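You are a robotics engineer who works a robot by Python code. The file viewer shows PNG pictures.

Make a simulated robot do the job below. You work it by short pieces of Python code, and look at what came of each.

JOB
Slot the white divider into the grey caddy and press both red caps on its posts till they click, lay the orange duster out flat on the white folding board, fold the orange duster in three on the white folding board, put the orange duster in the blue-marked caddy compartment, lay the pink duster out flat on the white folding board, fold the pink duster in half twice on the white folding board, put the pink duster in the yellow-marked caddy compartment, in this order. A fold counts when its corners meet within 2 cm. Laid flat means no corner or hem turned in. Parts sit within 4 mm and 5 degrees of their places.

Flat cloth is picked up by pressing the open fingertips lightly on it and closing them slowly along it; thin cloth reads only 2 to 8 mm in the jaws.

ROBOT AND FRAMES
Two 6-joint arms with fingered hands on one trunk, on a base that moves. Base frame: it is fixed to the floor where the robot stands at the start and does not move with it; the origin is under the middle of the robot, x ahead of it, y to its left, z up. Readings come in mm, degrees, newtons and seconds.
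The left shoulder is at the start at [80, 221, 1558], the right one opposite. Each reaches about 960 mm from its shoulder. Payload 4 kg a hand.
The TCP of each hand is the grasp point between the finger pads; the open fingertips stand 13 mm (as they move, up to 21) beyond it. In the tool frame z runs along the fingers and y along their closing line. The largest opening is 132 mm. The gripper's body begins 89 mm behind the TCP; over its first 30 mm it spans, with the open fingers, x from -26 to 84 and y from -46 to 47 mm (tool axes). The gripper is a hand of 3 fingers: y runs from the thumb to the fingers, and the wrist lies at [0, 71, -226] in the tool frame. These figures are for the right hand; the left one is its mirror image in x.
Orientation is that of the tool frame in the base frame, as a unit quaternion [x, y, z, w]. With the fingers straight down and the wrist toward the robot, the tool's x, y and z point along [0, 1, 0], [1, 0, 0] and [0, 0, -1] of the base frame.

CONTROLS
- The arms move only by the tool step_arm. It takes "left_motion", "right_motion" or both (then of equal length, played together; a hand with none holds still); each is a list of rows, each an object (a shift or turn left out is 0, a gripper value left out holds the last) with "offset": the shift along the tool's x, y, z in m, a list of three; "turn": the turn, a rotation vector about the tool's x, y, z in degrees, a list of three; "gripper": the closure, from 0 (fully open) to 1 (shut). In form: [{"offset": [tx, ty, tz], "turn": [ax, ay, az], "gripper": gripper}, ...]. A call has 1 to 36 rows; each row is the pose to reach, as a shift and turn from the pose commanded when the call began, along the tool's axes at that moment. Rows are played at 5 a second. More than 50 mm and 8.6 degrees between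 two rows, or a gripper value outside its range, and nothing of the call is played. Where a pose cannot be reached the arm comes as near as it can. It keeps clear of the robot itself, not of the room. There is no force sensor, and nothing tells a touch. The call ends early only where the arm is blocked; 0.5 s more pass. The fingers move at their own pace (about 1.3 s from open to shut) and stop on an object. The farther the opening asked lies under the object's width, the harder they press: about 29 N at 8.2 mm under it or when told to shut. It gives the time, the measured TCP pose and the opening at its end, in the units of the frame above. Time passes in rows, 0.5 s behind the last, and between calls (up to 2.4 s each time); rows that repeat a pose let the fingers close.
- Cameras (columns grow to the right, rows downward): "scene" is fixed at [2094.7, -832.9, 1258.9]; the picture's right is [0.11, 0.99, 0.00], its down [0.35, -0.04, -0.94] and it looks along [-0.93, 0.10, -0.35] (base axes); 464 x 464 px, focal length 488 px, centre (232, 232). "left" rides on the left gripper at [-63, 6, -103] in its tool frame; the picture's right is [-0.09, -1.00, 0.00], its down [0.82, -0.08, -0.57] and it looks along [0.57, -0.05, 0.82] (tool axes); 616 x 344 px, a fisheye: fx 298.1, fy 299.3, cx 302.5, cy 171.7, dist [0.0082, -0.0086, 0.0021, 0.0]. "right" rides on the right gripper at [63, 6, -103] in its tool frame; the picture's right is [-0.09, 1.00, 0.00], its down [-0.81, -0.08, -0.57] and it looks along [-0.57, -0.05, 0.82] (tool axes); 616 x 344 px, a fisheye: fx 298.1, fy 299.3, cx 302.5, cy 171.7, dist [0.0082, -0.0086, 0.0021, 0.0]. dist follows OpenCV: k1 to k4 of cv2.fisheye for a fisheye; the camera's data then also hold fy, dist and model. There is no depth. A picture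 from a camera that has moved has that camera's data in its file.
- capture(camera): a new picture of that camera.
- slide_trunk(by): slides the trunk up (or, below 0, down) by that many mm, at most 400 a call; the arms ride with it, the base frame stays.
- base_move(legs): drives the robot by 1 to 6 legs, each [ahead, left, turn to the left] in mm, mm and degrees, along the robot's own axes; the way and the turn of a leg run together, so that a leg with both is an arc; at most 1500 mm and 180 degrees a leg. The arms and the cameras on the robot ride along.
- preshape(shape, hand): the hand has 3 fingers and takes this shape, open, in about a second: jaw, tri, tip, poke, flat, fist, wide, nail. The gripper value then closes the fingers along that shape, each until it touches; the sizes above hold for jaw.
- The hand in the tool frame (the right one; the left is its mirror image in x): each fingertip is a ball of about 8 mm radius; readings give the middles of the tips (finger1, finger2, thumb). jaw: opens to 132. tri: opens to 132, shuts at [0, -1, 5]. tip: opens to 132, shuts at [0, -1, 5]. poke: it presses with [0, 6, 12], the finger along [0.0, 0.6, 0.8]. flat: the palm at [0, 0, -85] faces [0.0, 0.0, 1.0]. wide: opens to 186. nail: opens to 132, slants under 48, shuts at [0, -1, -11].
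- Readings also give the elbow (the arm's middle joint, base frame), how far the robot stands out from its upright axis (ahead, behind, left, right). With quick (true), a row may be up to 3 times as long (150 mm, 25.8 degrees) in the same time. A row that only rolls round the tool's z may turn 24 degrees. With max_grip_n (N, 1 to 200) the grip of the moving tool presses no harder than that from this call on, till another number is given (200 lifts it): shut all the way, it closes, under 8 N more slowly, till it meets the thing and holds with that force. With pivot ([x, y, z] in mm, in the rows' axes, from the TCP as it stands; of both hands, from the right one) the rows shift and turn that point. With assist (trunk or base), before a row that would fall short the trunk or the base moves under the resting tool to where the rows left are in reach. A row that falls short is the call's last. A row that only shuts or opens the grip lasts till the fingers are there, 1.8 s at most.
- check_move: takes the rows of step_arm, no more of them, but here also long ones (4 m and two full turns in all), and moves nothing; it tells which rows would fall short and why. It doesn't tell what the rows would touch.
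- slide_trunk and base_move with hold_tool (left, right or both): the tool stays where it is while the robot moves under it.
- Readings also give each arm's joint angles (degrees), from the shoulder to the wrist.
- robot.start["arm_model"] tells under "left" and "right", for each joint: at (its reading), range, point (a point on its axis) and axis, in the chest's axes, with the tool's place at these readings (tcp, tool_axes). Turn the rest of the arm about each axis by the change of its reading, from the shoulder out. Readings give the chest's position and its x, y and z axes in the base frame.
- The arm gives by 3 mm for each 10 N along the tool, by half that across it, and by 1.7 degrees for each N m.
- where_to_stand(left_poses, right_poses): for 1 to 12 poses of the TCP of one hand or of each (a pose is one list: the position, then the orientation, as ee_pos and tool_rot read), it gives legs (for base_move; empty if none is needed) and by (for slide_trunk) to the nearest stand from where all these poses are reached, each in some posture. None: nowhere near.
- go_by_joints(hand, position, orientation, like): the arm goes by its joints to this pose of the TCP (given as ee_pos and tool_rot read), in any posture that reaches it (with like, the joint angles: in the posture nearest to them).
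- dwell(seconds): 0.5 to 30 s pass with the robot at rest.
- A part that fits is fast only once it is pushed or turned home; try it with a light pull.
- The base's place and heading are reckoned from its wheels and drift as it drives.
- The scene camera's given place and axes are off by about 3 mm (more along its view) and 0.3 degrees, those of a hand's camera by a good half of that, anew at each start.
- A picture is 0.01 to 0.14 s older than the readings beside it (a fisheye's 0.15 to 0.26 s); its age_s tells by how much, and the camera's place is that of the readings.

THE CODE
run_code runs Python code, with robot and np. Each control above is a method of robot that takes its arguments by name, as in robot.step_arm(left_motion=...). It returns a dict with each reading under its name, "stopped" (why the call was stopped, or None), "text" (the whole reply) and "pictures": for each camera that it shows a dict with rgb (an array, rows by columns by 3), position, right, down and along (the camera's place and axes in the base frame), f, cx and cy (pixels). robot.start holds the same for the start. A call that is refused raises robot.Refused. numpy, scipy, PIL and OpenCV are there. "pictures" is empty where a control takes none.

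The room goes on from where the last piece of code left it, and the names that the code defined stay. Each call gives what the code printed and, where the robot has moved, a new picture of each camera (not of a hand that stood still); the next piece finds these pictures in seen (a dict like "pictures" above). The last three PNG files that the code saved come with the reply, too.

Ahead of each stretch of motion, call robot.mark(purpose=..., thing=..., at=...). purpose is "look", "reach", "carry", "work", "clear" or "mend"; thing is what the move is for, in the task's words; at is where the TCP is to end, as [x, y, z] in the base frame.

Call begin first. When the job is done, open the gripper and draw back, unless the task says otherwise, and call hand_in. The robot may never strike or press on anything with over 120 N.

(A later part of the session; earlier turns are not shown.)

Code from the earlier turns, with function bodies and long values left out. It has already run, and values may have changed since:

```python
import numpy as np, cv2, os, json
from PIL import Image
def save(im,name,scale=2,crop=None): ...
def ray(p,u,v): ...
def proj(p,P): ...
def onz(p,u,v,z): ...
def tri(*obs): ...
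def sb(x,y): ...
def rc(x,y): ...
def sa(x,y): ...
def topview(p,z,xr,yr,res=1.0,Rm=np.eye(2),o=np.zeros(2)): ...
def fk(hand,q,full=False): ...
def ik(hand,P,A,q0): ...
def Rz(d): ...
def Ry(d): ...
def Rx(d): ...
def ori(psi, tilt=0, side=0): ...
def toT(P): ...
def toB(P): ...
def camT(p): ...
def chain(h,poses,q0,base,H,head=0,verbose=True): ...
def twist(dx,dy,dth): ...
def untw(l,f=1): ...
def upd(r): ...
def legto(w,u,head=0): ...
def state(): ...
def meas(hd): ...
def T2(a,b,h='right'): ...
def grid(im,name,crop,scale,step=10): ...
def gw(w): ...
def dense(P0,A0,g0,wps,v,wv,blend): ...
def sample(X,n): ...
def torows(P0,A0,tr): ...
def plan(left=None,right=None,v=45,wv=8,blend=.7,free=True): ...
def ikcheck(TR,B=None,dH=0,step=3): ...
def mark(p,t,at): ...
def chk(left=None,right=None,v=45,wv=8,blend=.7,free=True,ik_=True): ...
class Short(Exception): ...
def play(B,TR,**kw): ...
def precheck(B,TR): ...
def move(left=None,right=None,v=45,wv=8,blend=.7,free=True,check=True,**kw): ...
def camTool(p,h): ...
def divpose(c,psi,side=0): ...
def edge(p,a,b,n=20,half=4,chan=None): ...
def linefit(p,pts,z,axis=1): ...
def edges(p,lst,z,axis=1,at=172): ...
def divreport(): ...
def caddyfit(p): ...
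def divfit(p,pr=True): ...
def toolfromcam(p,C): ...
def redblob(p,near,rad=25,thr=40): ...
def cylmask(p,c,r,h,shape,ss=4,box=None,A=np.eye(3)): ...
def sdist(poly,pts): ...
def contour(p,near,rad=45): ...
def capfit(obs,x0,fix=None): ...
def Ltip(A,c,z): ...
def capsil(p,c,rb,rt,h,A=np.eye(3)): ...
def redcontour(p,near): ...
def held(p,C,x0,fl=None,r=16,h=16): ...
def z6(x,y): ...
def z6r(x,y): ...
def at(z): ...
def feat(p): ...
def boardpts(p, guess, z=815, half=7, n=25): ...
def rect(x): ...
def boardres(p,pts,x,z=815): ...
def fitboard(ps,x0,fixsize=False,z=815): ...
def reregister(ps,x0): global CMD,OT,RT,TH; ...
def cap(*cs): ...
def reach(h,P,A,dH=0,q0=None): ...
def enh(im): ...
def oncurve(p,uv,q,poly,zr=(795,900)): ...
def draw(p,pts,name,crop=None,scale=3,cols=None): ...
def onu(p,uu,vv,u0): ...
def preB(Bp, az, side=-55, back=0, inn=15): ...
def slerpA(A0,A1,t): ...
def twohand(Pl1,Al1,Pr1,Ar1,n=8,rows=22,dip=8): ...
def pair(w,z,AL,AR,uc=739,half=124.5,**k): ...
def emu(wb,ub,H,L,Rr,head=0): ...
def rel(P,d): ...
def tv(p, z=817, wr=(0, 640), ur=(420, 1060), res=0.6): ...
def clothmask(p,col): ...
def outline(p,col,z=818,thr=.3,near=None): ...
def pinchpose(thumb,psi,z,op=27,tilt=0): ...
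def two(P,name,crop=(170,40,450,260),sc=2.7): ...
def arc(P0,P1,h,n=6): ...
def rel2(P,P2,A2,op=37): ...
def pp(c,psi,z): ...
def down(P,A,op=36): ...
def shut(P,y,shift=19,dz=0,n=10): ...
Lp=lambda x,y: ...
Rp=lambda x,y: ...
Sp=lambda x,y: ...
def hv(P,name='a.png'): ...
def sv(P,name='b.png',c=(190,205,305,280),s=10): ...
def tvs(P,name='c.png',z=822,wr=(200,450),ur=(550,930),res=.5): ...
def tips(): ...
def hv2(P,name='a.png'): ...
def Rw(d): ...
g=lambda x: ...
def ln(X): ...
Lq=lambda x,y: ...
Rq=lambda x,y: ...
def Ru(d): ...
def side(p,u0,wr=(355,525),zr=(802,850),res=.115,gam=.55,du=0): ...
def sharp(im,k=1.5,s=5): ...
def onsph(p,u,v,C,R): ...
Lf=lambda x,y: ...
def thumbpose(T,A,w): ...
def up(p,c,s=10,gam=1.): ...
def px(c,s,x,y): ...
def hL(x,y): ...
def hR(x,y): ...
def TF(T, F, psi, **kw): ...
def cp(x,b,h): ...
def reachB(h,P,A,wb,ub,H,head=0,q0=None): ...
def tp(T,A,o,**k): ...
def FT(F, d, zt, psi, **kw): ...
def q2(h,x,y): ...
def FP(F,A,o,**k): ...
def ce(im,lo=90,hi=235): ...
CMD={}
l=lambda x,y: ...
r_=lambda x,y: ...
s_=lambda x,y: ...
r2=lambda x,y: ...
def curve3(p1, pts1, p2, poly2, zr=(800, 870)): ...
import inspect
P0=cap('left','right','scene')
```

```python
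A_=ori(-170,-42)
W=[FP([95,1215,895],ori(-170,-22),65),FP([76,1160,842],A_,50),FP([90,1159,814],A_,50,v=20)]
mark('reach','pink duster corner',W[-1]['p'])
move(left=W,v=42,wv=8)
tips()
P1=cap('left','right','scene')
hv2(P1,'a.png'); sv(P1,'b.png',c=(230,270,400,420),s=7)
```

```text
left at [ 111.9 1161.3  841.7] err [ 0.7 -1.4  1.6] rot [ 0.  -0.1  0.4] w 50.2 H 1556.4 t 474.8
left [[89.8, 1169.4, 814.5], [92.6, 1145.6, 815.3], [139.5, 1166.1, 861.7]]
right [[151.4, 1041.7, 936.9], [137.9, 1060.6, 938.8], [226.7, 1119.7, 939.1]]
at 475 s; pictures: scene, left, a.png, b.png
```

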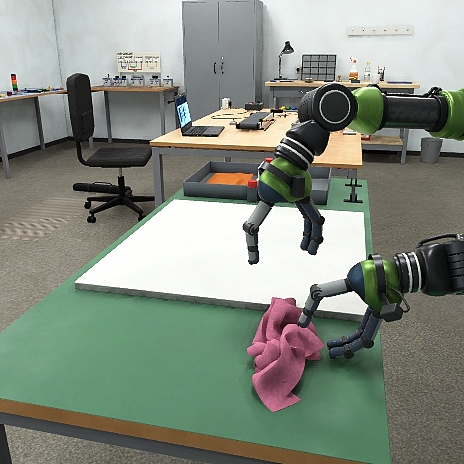

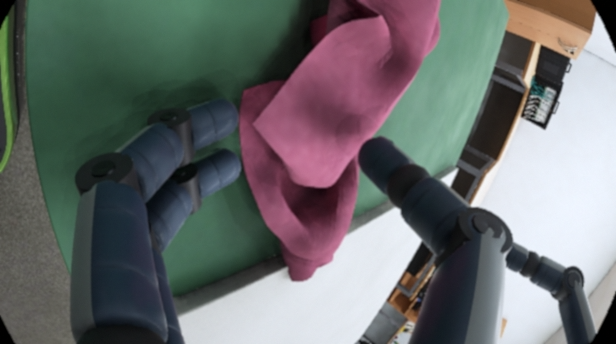

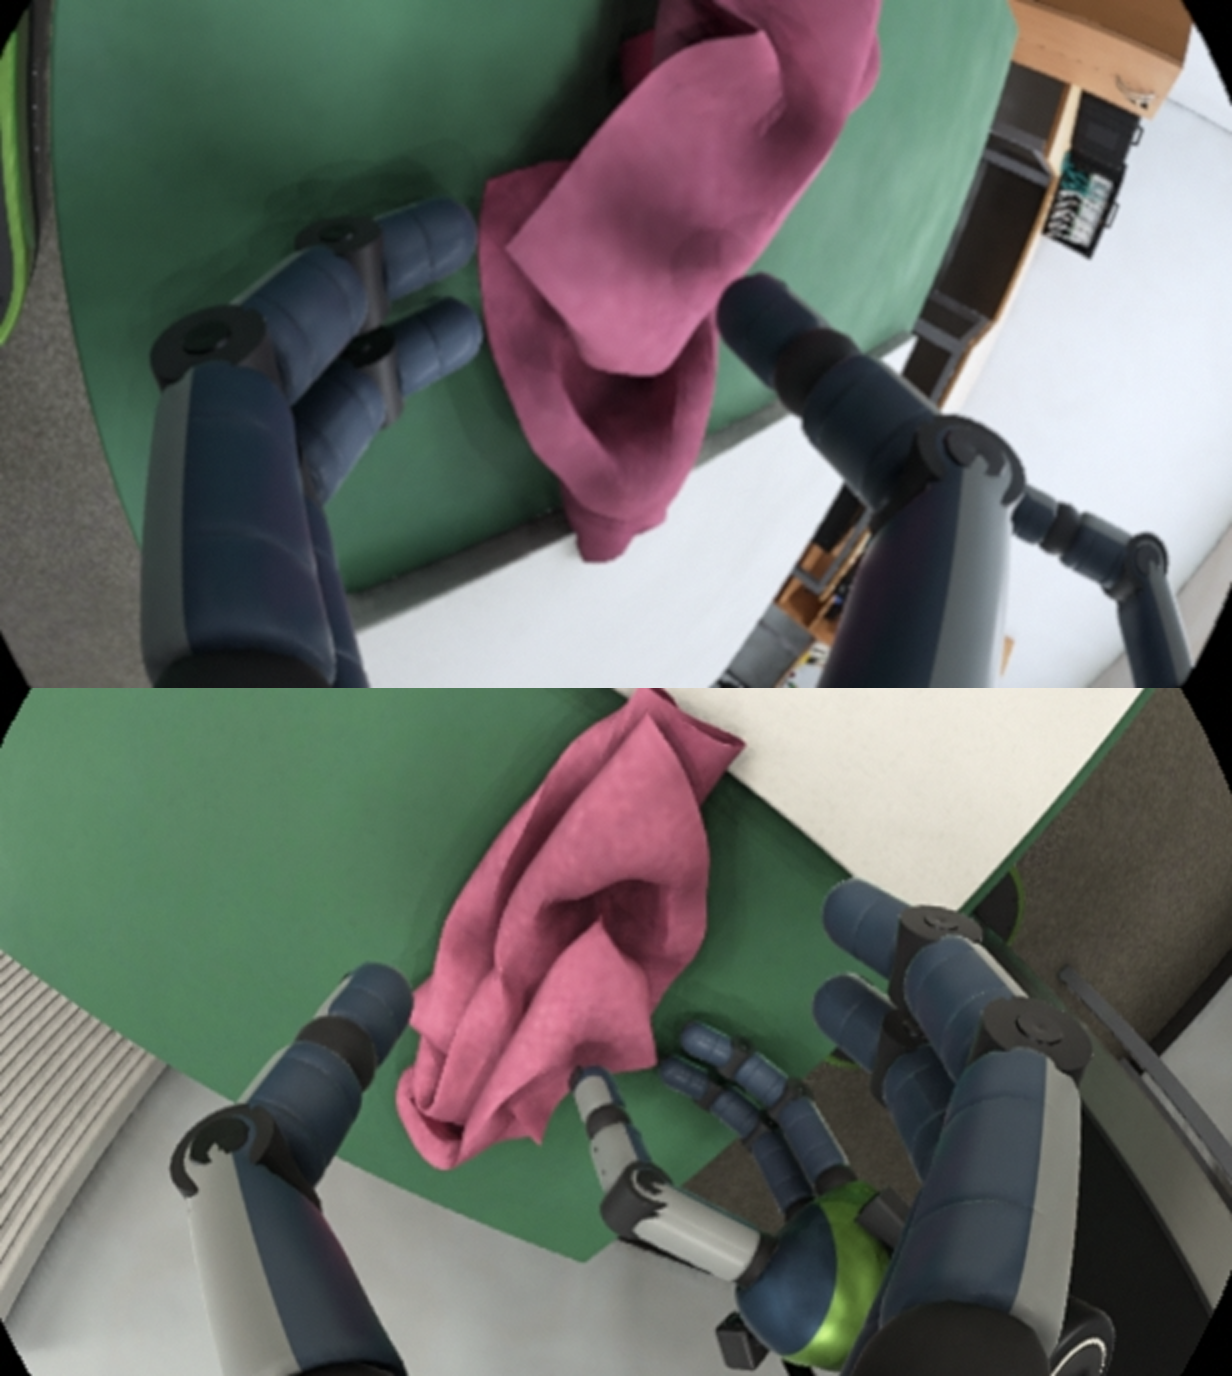

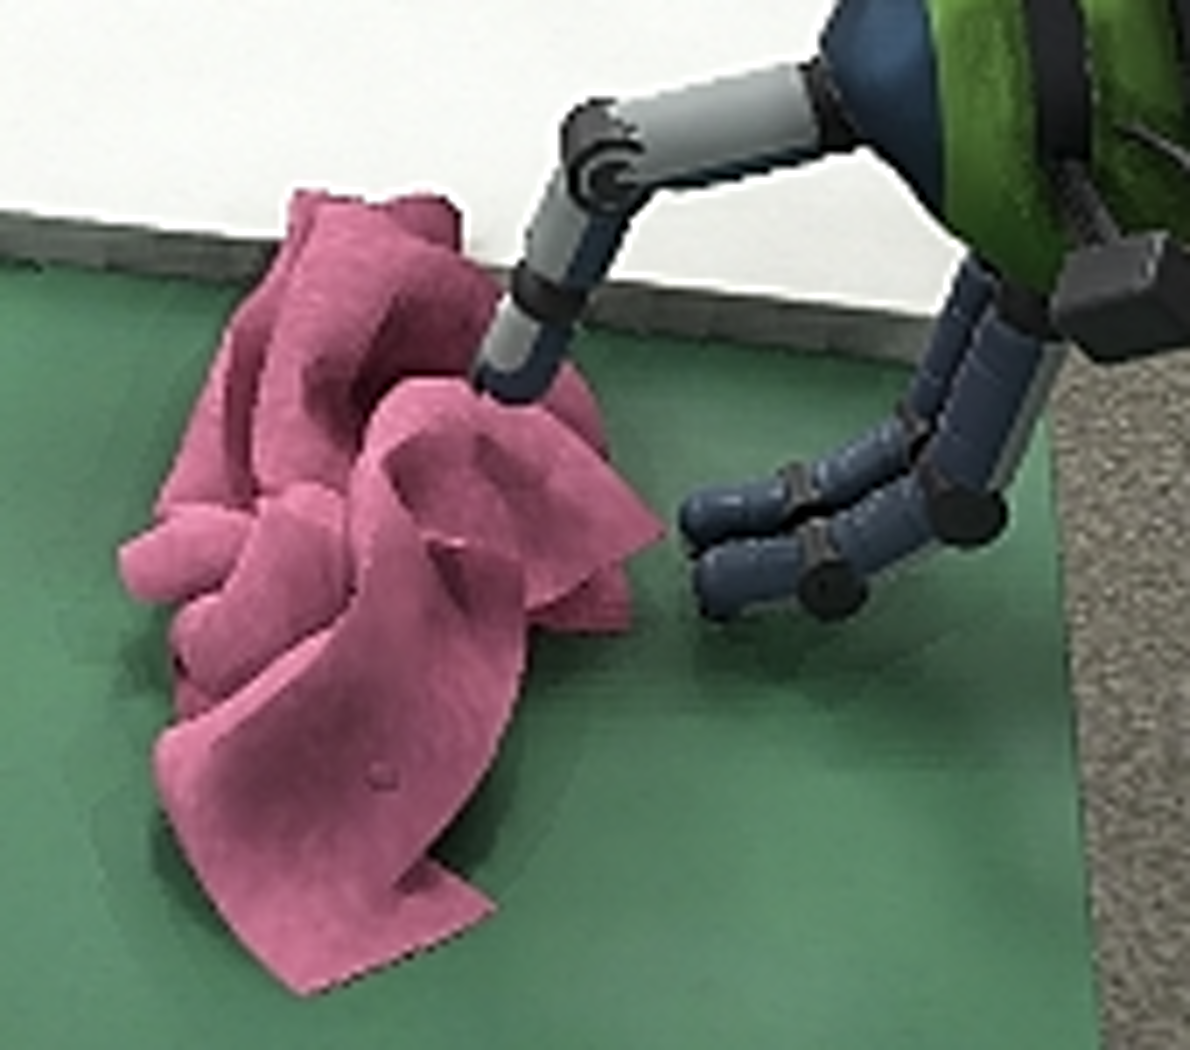

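```python
print('A',tri((P1['left'],*q2('left',507,247)),(P1['right'],*q2('right',657,1063)),(P1['scene'],*px((230,270),7,668,533))))
print('A l/s',tri((P1['left'],*q2('left',507,247)),(P1['scene'],*px((230,270),7,668,533))))
print('low corner',tri((P1['left'],*q2('left',487,181)),(P1['scene'],*px((230,270),7,630,630))))
for xy in [(487,181),(480,250),(488,340),(560,162)]: print(onz(P1['left'],*q2('left',*xy),803).round(1))
```

```text
A (array([  99.5, 1167.2,  820.4]), [1.7, 1.2, 1.1])
A l/s (array([  98.6, 1169.6,  822.7]), [0.3, 0.3])
low corner (array([ 105.4, 1177.3,  801.4]), [0.7, 0.7])
[ 105.1 1177.4  803. ]
[ 106.3 1160.2  803. ]
[ 113. 1134.  803.]
[ 125.8 1182.3  803. ]
at 475 s; pictures: none, as the robot has not moved
```

```python
W=[FP([92,1167.5,813.2],A_,50,v=14),FP([108,1170,813.5],A_,46,v=14),FP([117,1171.5,816],A_,40,v=14)]
mark('reach','pink duster corner',W[-1]['p'])
move(left=W,v=14)
tips()
P2=cap('left','right','scene')
hv2(P2,'a.png'); sv(P2,'b.png',c=(230,270,400,420),s=7)
```

```text
left at [ 135.  1175.5  838.3] err [ 0.4  0.9 -0.5] rot [ 0.1  0.1 -0.2] w 39.2 H 1556.6 t 476.3
left [[115.9, 1183.4, 816.3], [120.5, 1161.1, 816.5], [159.1, 1179.6, 854.6]]
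right [[151.3, 1041.8, 937.1], [137.8, 1060.6, 939.0], [226.6, 1119.8, 939.3]]
at 476 s; pictures: scene, left, a.png, b.png
```

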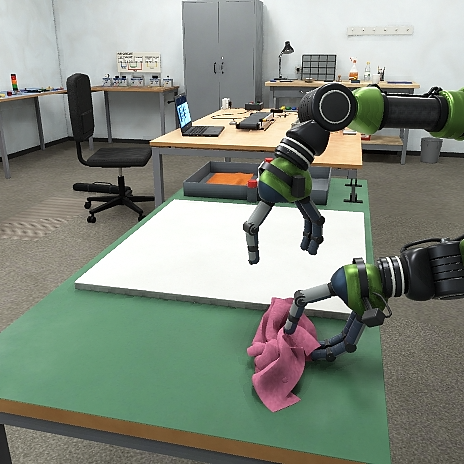

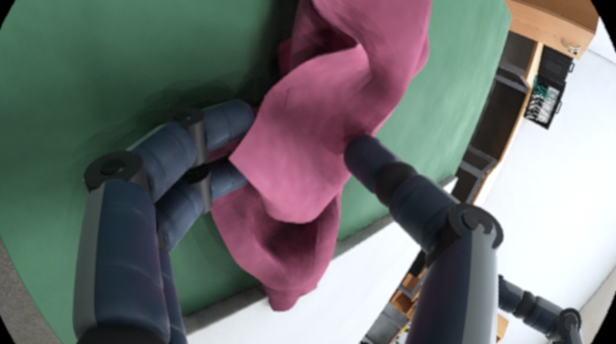

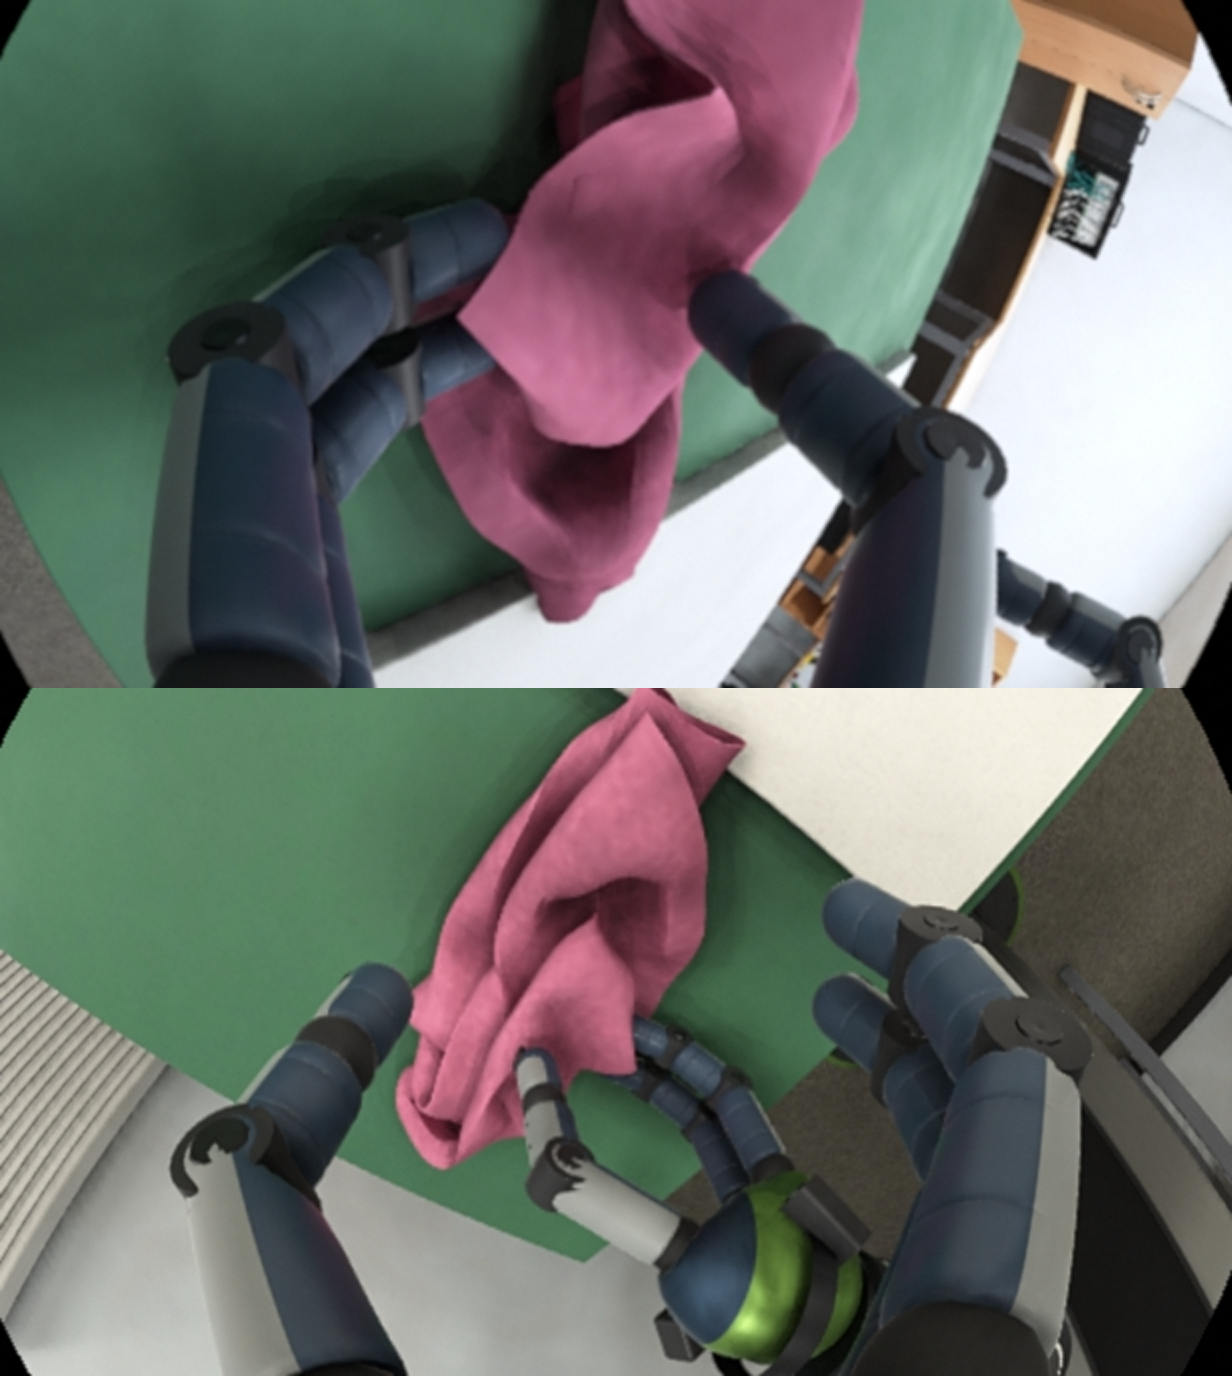

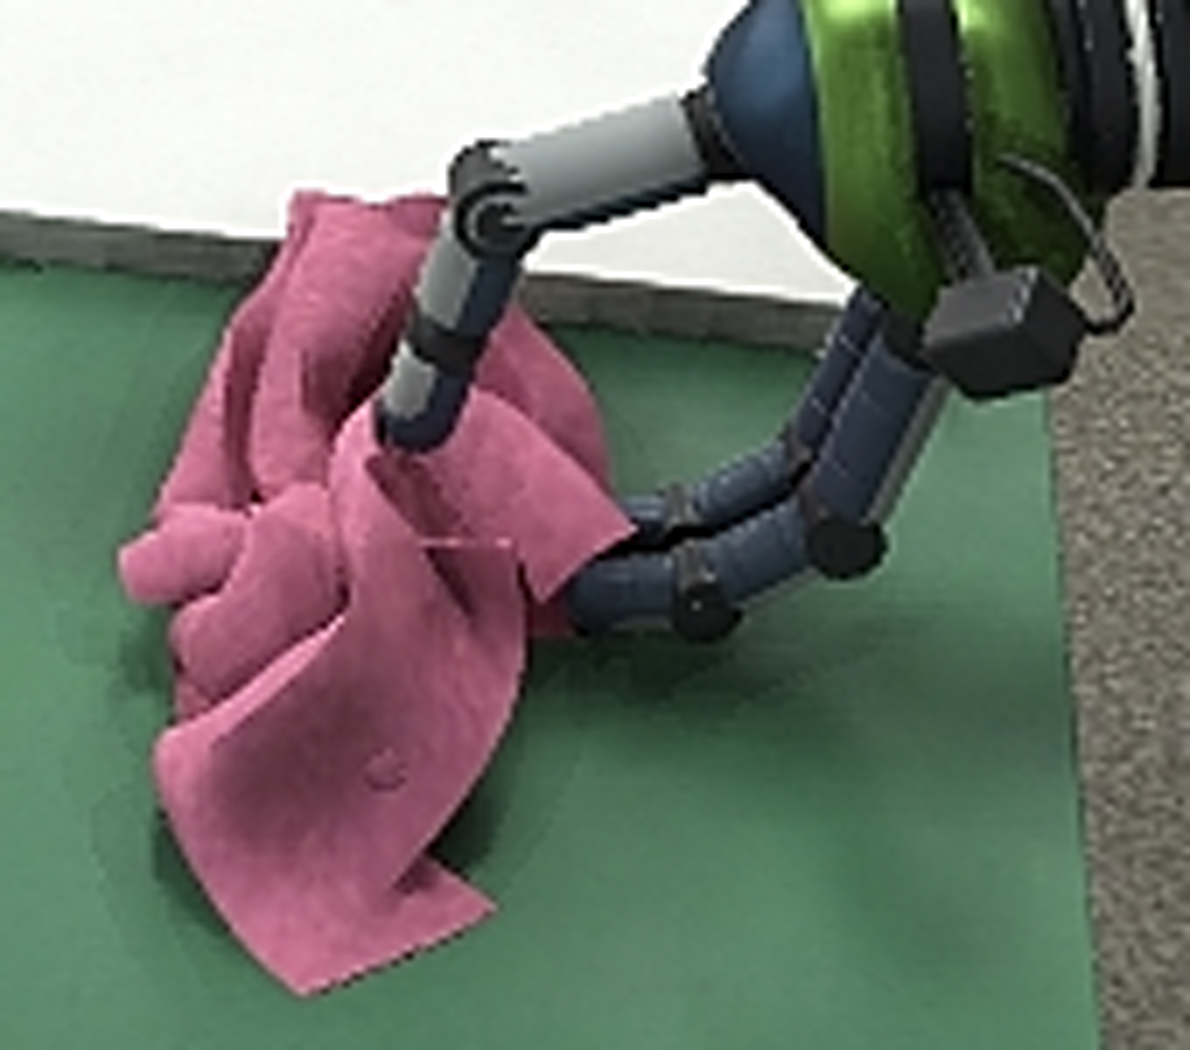

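```python
print('A',tri((P2['left'],*q2('left',458,317)),(P2['right'],*q2('right',636,1072)),(P2['scene'],*px((230,270),7,637,530))))
print('A l/s',tri((P2['left'],*q2('left',458,317)),(P2['scene'],*px((230,270),7,637,530))))
print('e2',tri((P2['left'],*q2('left',530,190)),(P2['scene'],*px((230,270),7,540,600))))
print('K',tri((P2['left'],*q2('left',718,90)),(P2['scene'],*px((230,270),7,425,543))))
```

```text
A (array([ 106.2, 1172.7,  825. ]), [1.1, 0.9, 1.3])
A l/s (array([ 105.9, 1172.3,  825. ]), [1.1, 1.1])
e2 (array([ 124.9, 1193.5,  817.1]), [0.5, 0.5])
K (array([ 146.7, 1220.4,  842.7]), [2.5, 2.5])
at 476 s; pictures: none, as the robot has not moved
```

```python
W=[FP([119,1168.5,818.5],A_,24,n=3),FP([123,1169,820.5],A_,2,n=4),dict(g=1,n=1.5),dict(n=1.5)]
mark('reach','pink duster corner',W[1]['p'])
move(left=W,free=False)
tips()
Pl=CMD['left'][0]
mark('carry','pink duster',Pl+[-5,0,40])
move(left=[dict(p=Pl+[-5,0,40],A=ori(-170,-36))],v=22,free=False)
P3=cap('left','right','scene')
hv2(P3,'a.png'); sv(P3,'b.png',c=(230,270,400,420),s=7)
```

```text
left at [ 126.1 1168.7  829.1] err [-0.5 -1.  -1.5] rot [ 0.1  0.  -0.1] w 7.8 H 1556.6 t 479.3
left [[121.9, 1180.2, 822.9], [124.3, 1156.2, 821.1], [126.4, 1168.6, 831.8]]
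right [[151.3, 1041.7, 937.0], [137.8, 1060.5, 938.9], [226.7, 1119.7, 939.2]]
  left at [ 122.2 1168.8  869.6] err [ 0.5 -0.8 -1. ] rot [-0.3 -0.1  0. ] w 6.7 H 1556.6 t 480.6
at 481 s; pictures: scene, left, a.png, b.png
```

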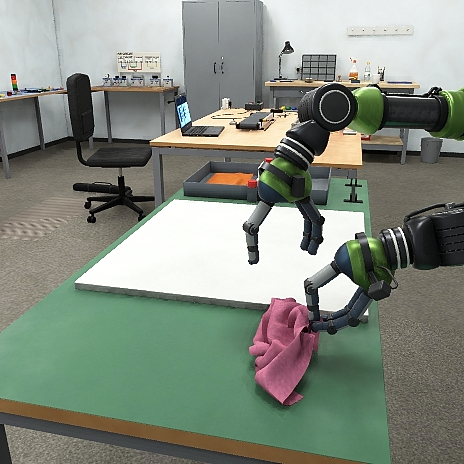

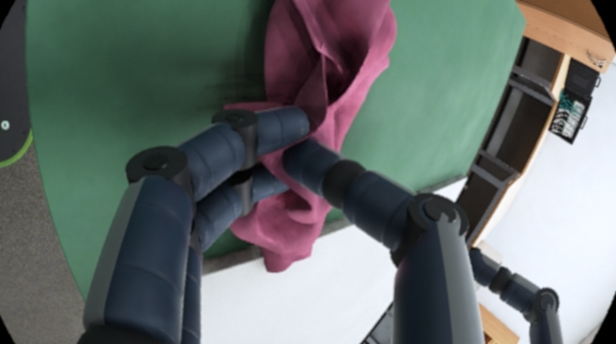

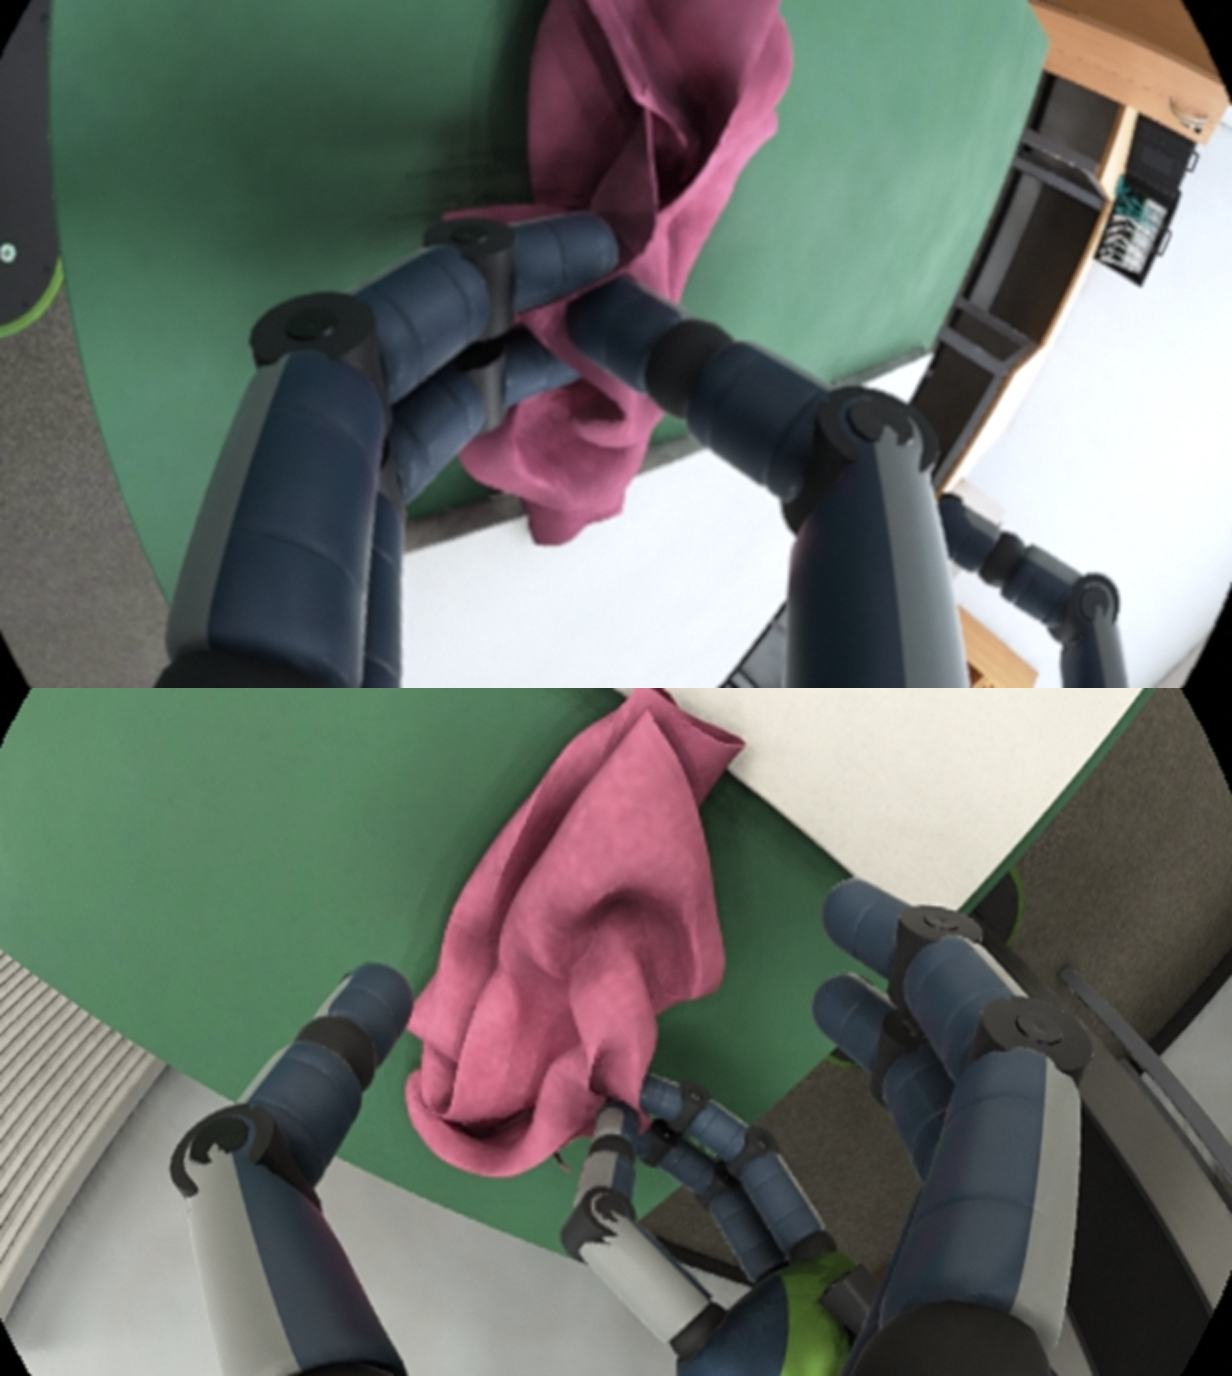

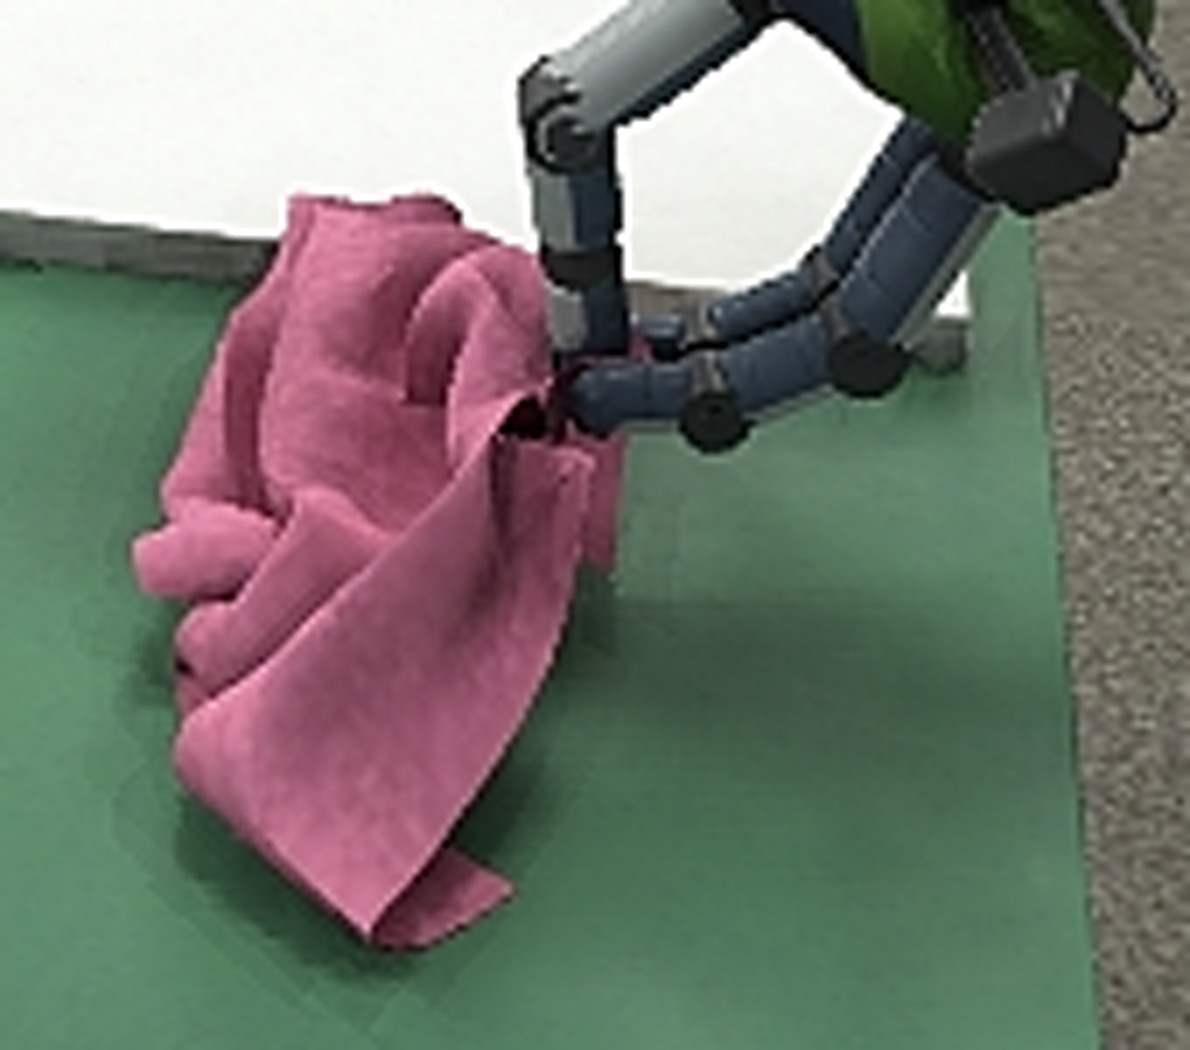

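```python
WL=[dict(p=[130,1165,1000],A=ori(-170,-30)),dict(p=[125,1165,1345],A=ori(-170,-25))]
WR=[dict(p=[255,1010,1010],A=ori(-136,0,-55),g=gw(70))]
for w in WL: print(reach('left',w['p'],w['A']))
for tl in (0,-15,-30,-45): print(tl,reach('left',[125,1165,1345],ori(-170,tl)),reach('left',[125,1165,1345],ori(0,-tl),q0=[-27,44,0,34,18,-100,29]))
print(reach('right',WR[0]['p'],WR[0]['A']))
B,TR=plan(WL,WR,40,8,.7,True); print(precheck(B,TR)[1][:400])
```

```text
([-40.0, -15.0, 0.0, 107.0, -63.0, -53.0, -109.0], 0.0)
([-38.0, 16.0, 0.0, 145.0, -43.0, -102.0, -166.0], 0.0)
0 ([-30.0, 24.0, 0.0, 137.0, -31.0, -115.0, -166.0], 37.5) ([-24.0, 81.0, 0.0, 2.0, 22.0, -115.0, 57.0], 269.2)
-15 ([-34.0, 23.0, 0.0, 141.0, -38.0, -113.0, -168.0], 0.0) ([-27.0, 82.0, 0.0, 2.0, 13.0, -115.0, 55.0], 271.5)
-30 ([-40.0, 13.0, 0.0, 146.0, -47.0, -96.0, -164.0], 0.0) ([-30.0, 83.0, 0.0, 2.0, 5.0, -115.0, 57.0], 279.2)
-45 ([-46.0, 1.0, 0.0, 147.0, -58.0, -78.0, -154.0], 0.0) ([-31.0, -2.0, 0.0, 147.0, -10.0, -115.0, 24.0], 104.3)
([4.0, 49.0, 0.0, 12.0, 66.0, -79.0, 128.0], 4.0)
every row is in reach
at 481 s; pictures: scene
```

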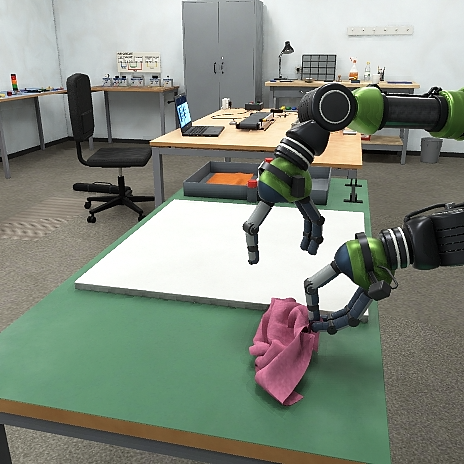

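```python
WL=[dict(p=[135,1165,900],A=ori(-170,-34),n=2),dict(p=[150,1150,1060],A=ori(-170,-30),n=6),dict(p=[150,1140,1335],A=ori(-170,-25),n=10)]
WR=[dict(p=[215,1010,990],A=ori(-138,0,-22),n=5),dict(p=[225,985,1020],A=ori(-136,0,-50),g=gw(70),n=8)]
print(reach('right',WR[1]['p'],WR[1]['A']),reach('left',WL[2]['p'],WL[2]['A']))
mark('carry','pink duster',WL[-1]['p'])
move(left=WL,right=WR,v=40)
P4=cap('left','right','scene')
hv2(P4,'a.png'); sv(P4,'b.png',c=(180,0,400,380),s=3.5)
```

```text
([6.0, 31.0, 0.0, 50.0, 60.0, -88.0, 142.0], 0.0) ([-39.0, 18.0, 0.0, 138.0, -44.0, -98.0, -162.0], 0.0)
  left at [ 148.6 1138.6 1336.1] err [-1.4 -1.4  1.1] rot [ 0.  -0.1 -0.4] w 6.6 H 1557.4 t 486.0
  right at [ 225.9  984.4 1020.5] err [ 0.9 -0.6  0.5] rot [-0.3 -0.1  0. ] w 69.7 H 1557.4 t 486.0
at 486 s; pictures: scene, right, left, a.png, b.png
```

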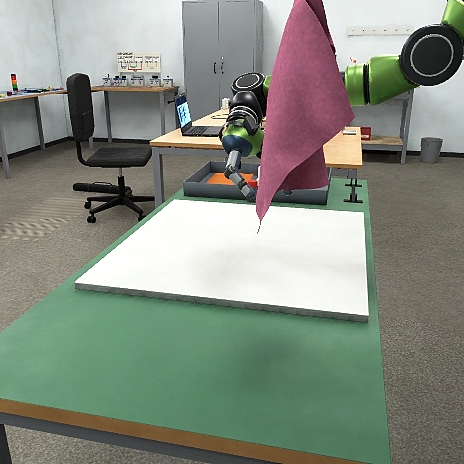

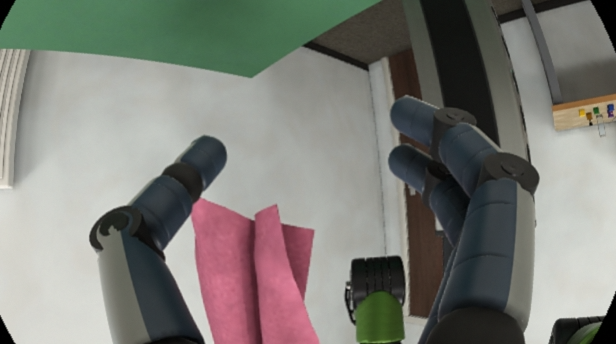

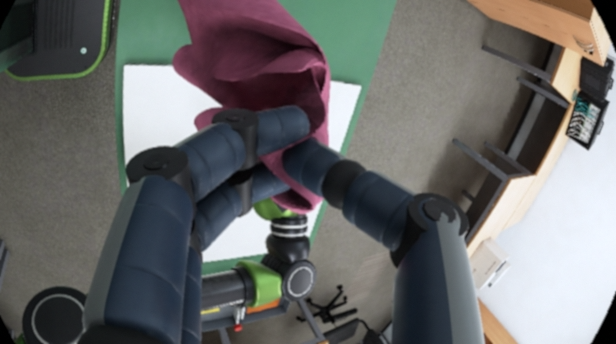

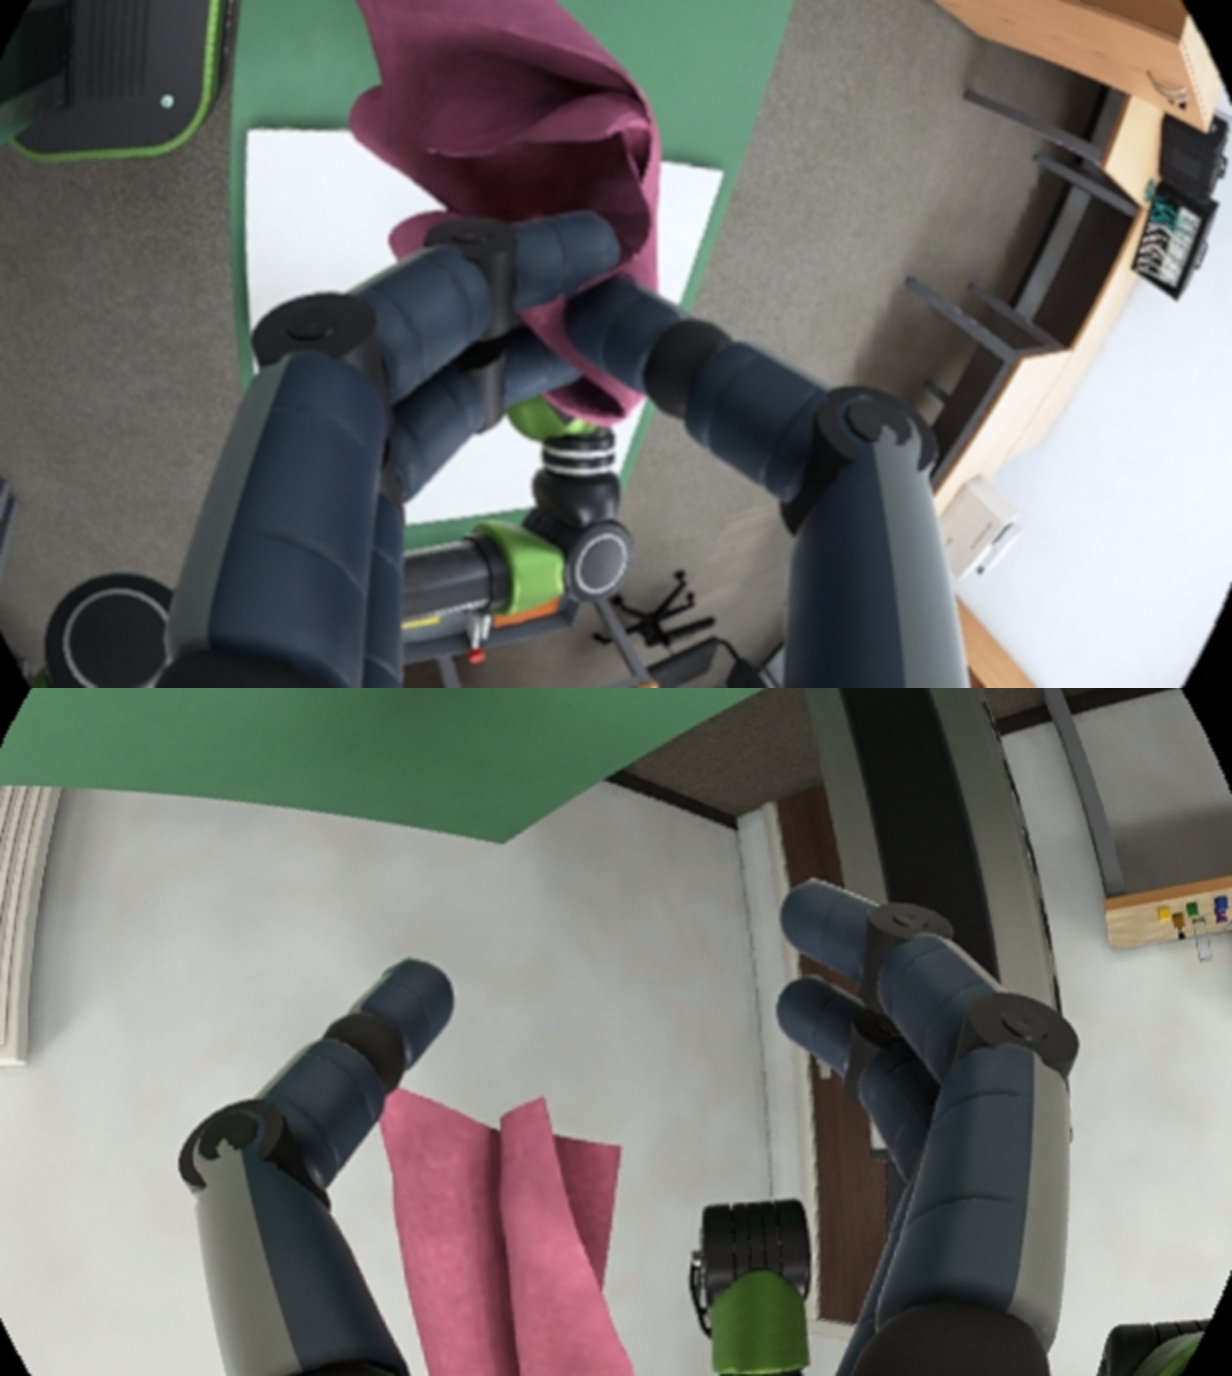

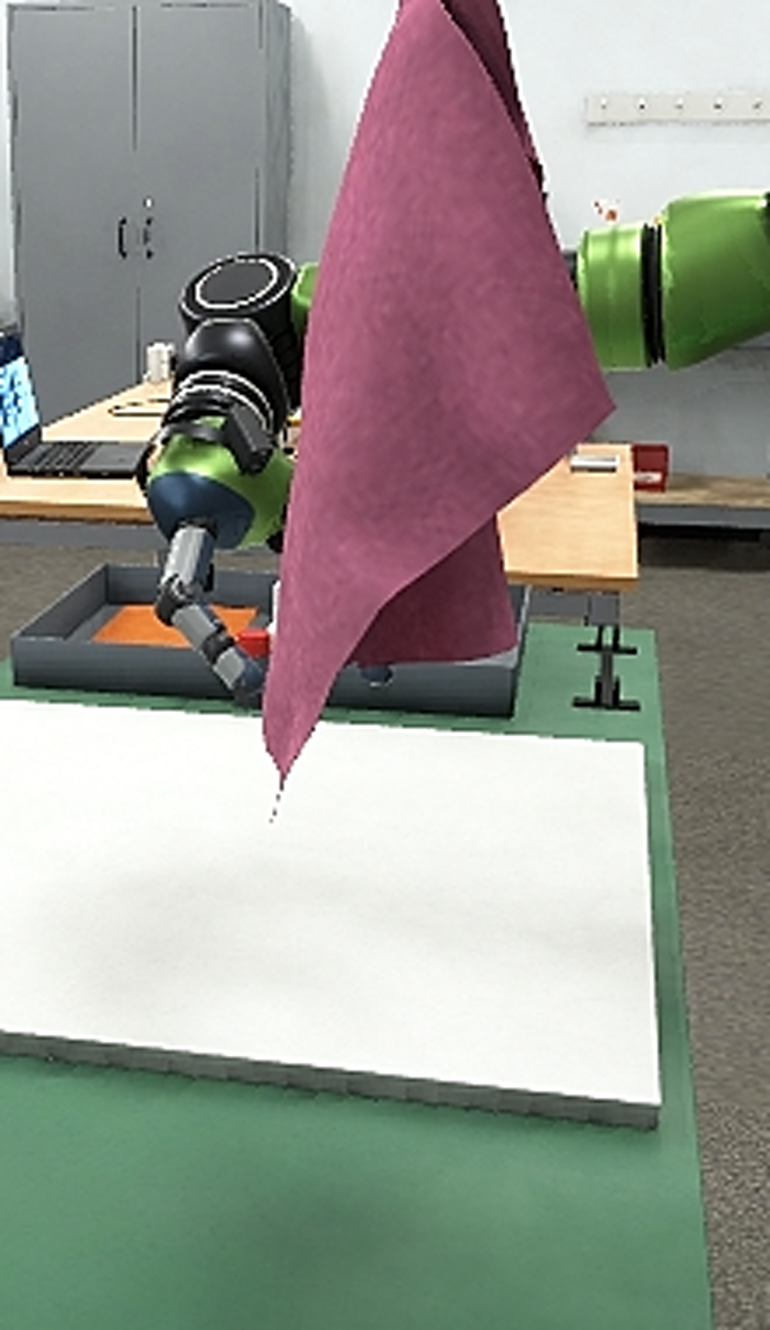

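```python
P4=cap('left','right','scene')
a=up(P4['right'],(150,170,370,344),5,.8)[::-1,::-1]
b=up(P4['scene'],(230,0,370,250),5,.7)
Image.fromarray(up(P4['right'],(150,170,370,344),5,.8)).save('a.png'); Image.fromarray(b).save('b.png')
Image.fromarray(up(P4['left'],(140,0,380,230),4,.6)).save('c.png')
S=lambda x,y: px((180,0),3.5,x,y)
for nm,r_,s_ in [('C',(397,1088),(272,822)),('x',(621,1147),(515,652)),('y',(545,1098),(515,652)),('z',(545,1098),(350,665))]:
    print(nm,tri((P4['right'],*q2('right',*r_)),(P4['scene'],*S(*s_))))
for u0 in (1140,1170,1200): print('B',onu(P4['scene'],*S(615,407),u0).round())
```

```text
C (array([ 190.5, 1223.6, 1026.5]), [10.7, 10.7])
x (array([ 114.9, 1108.8, 1065.7]), [1.0, 1.0])
y (array([ 120.1, 1147.3, 1057.5]), [18.0, 18.0])
z (array([ 193.7, 1055. , 1039.7]), [0.3, 0.3])
B [  82. 1140. 1174.]
B [  83. 1170. 1178.]
B [  83. 1200. 1181.]
at 487 s; pictures: a.png, b.png, c.png
```

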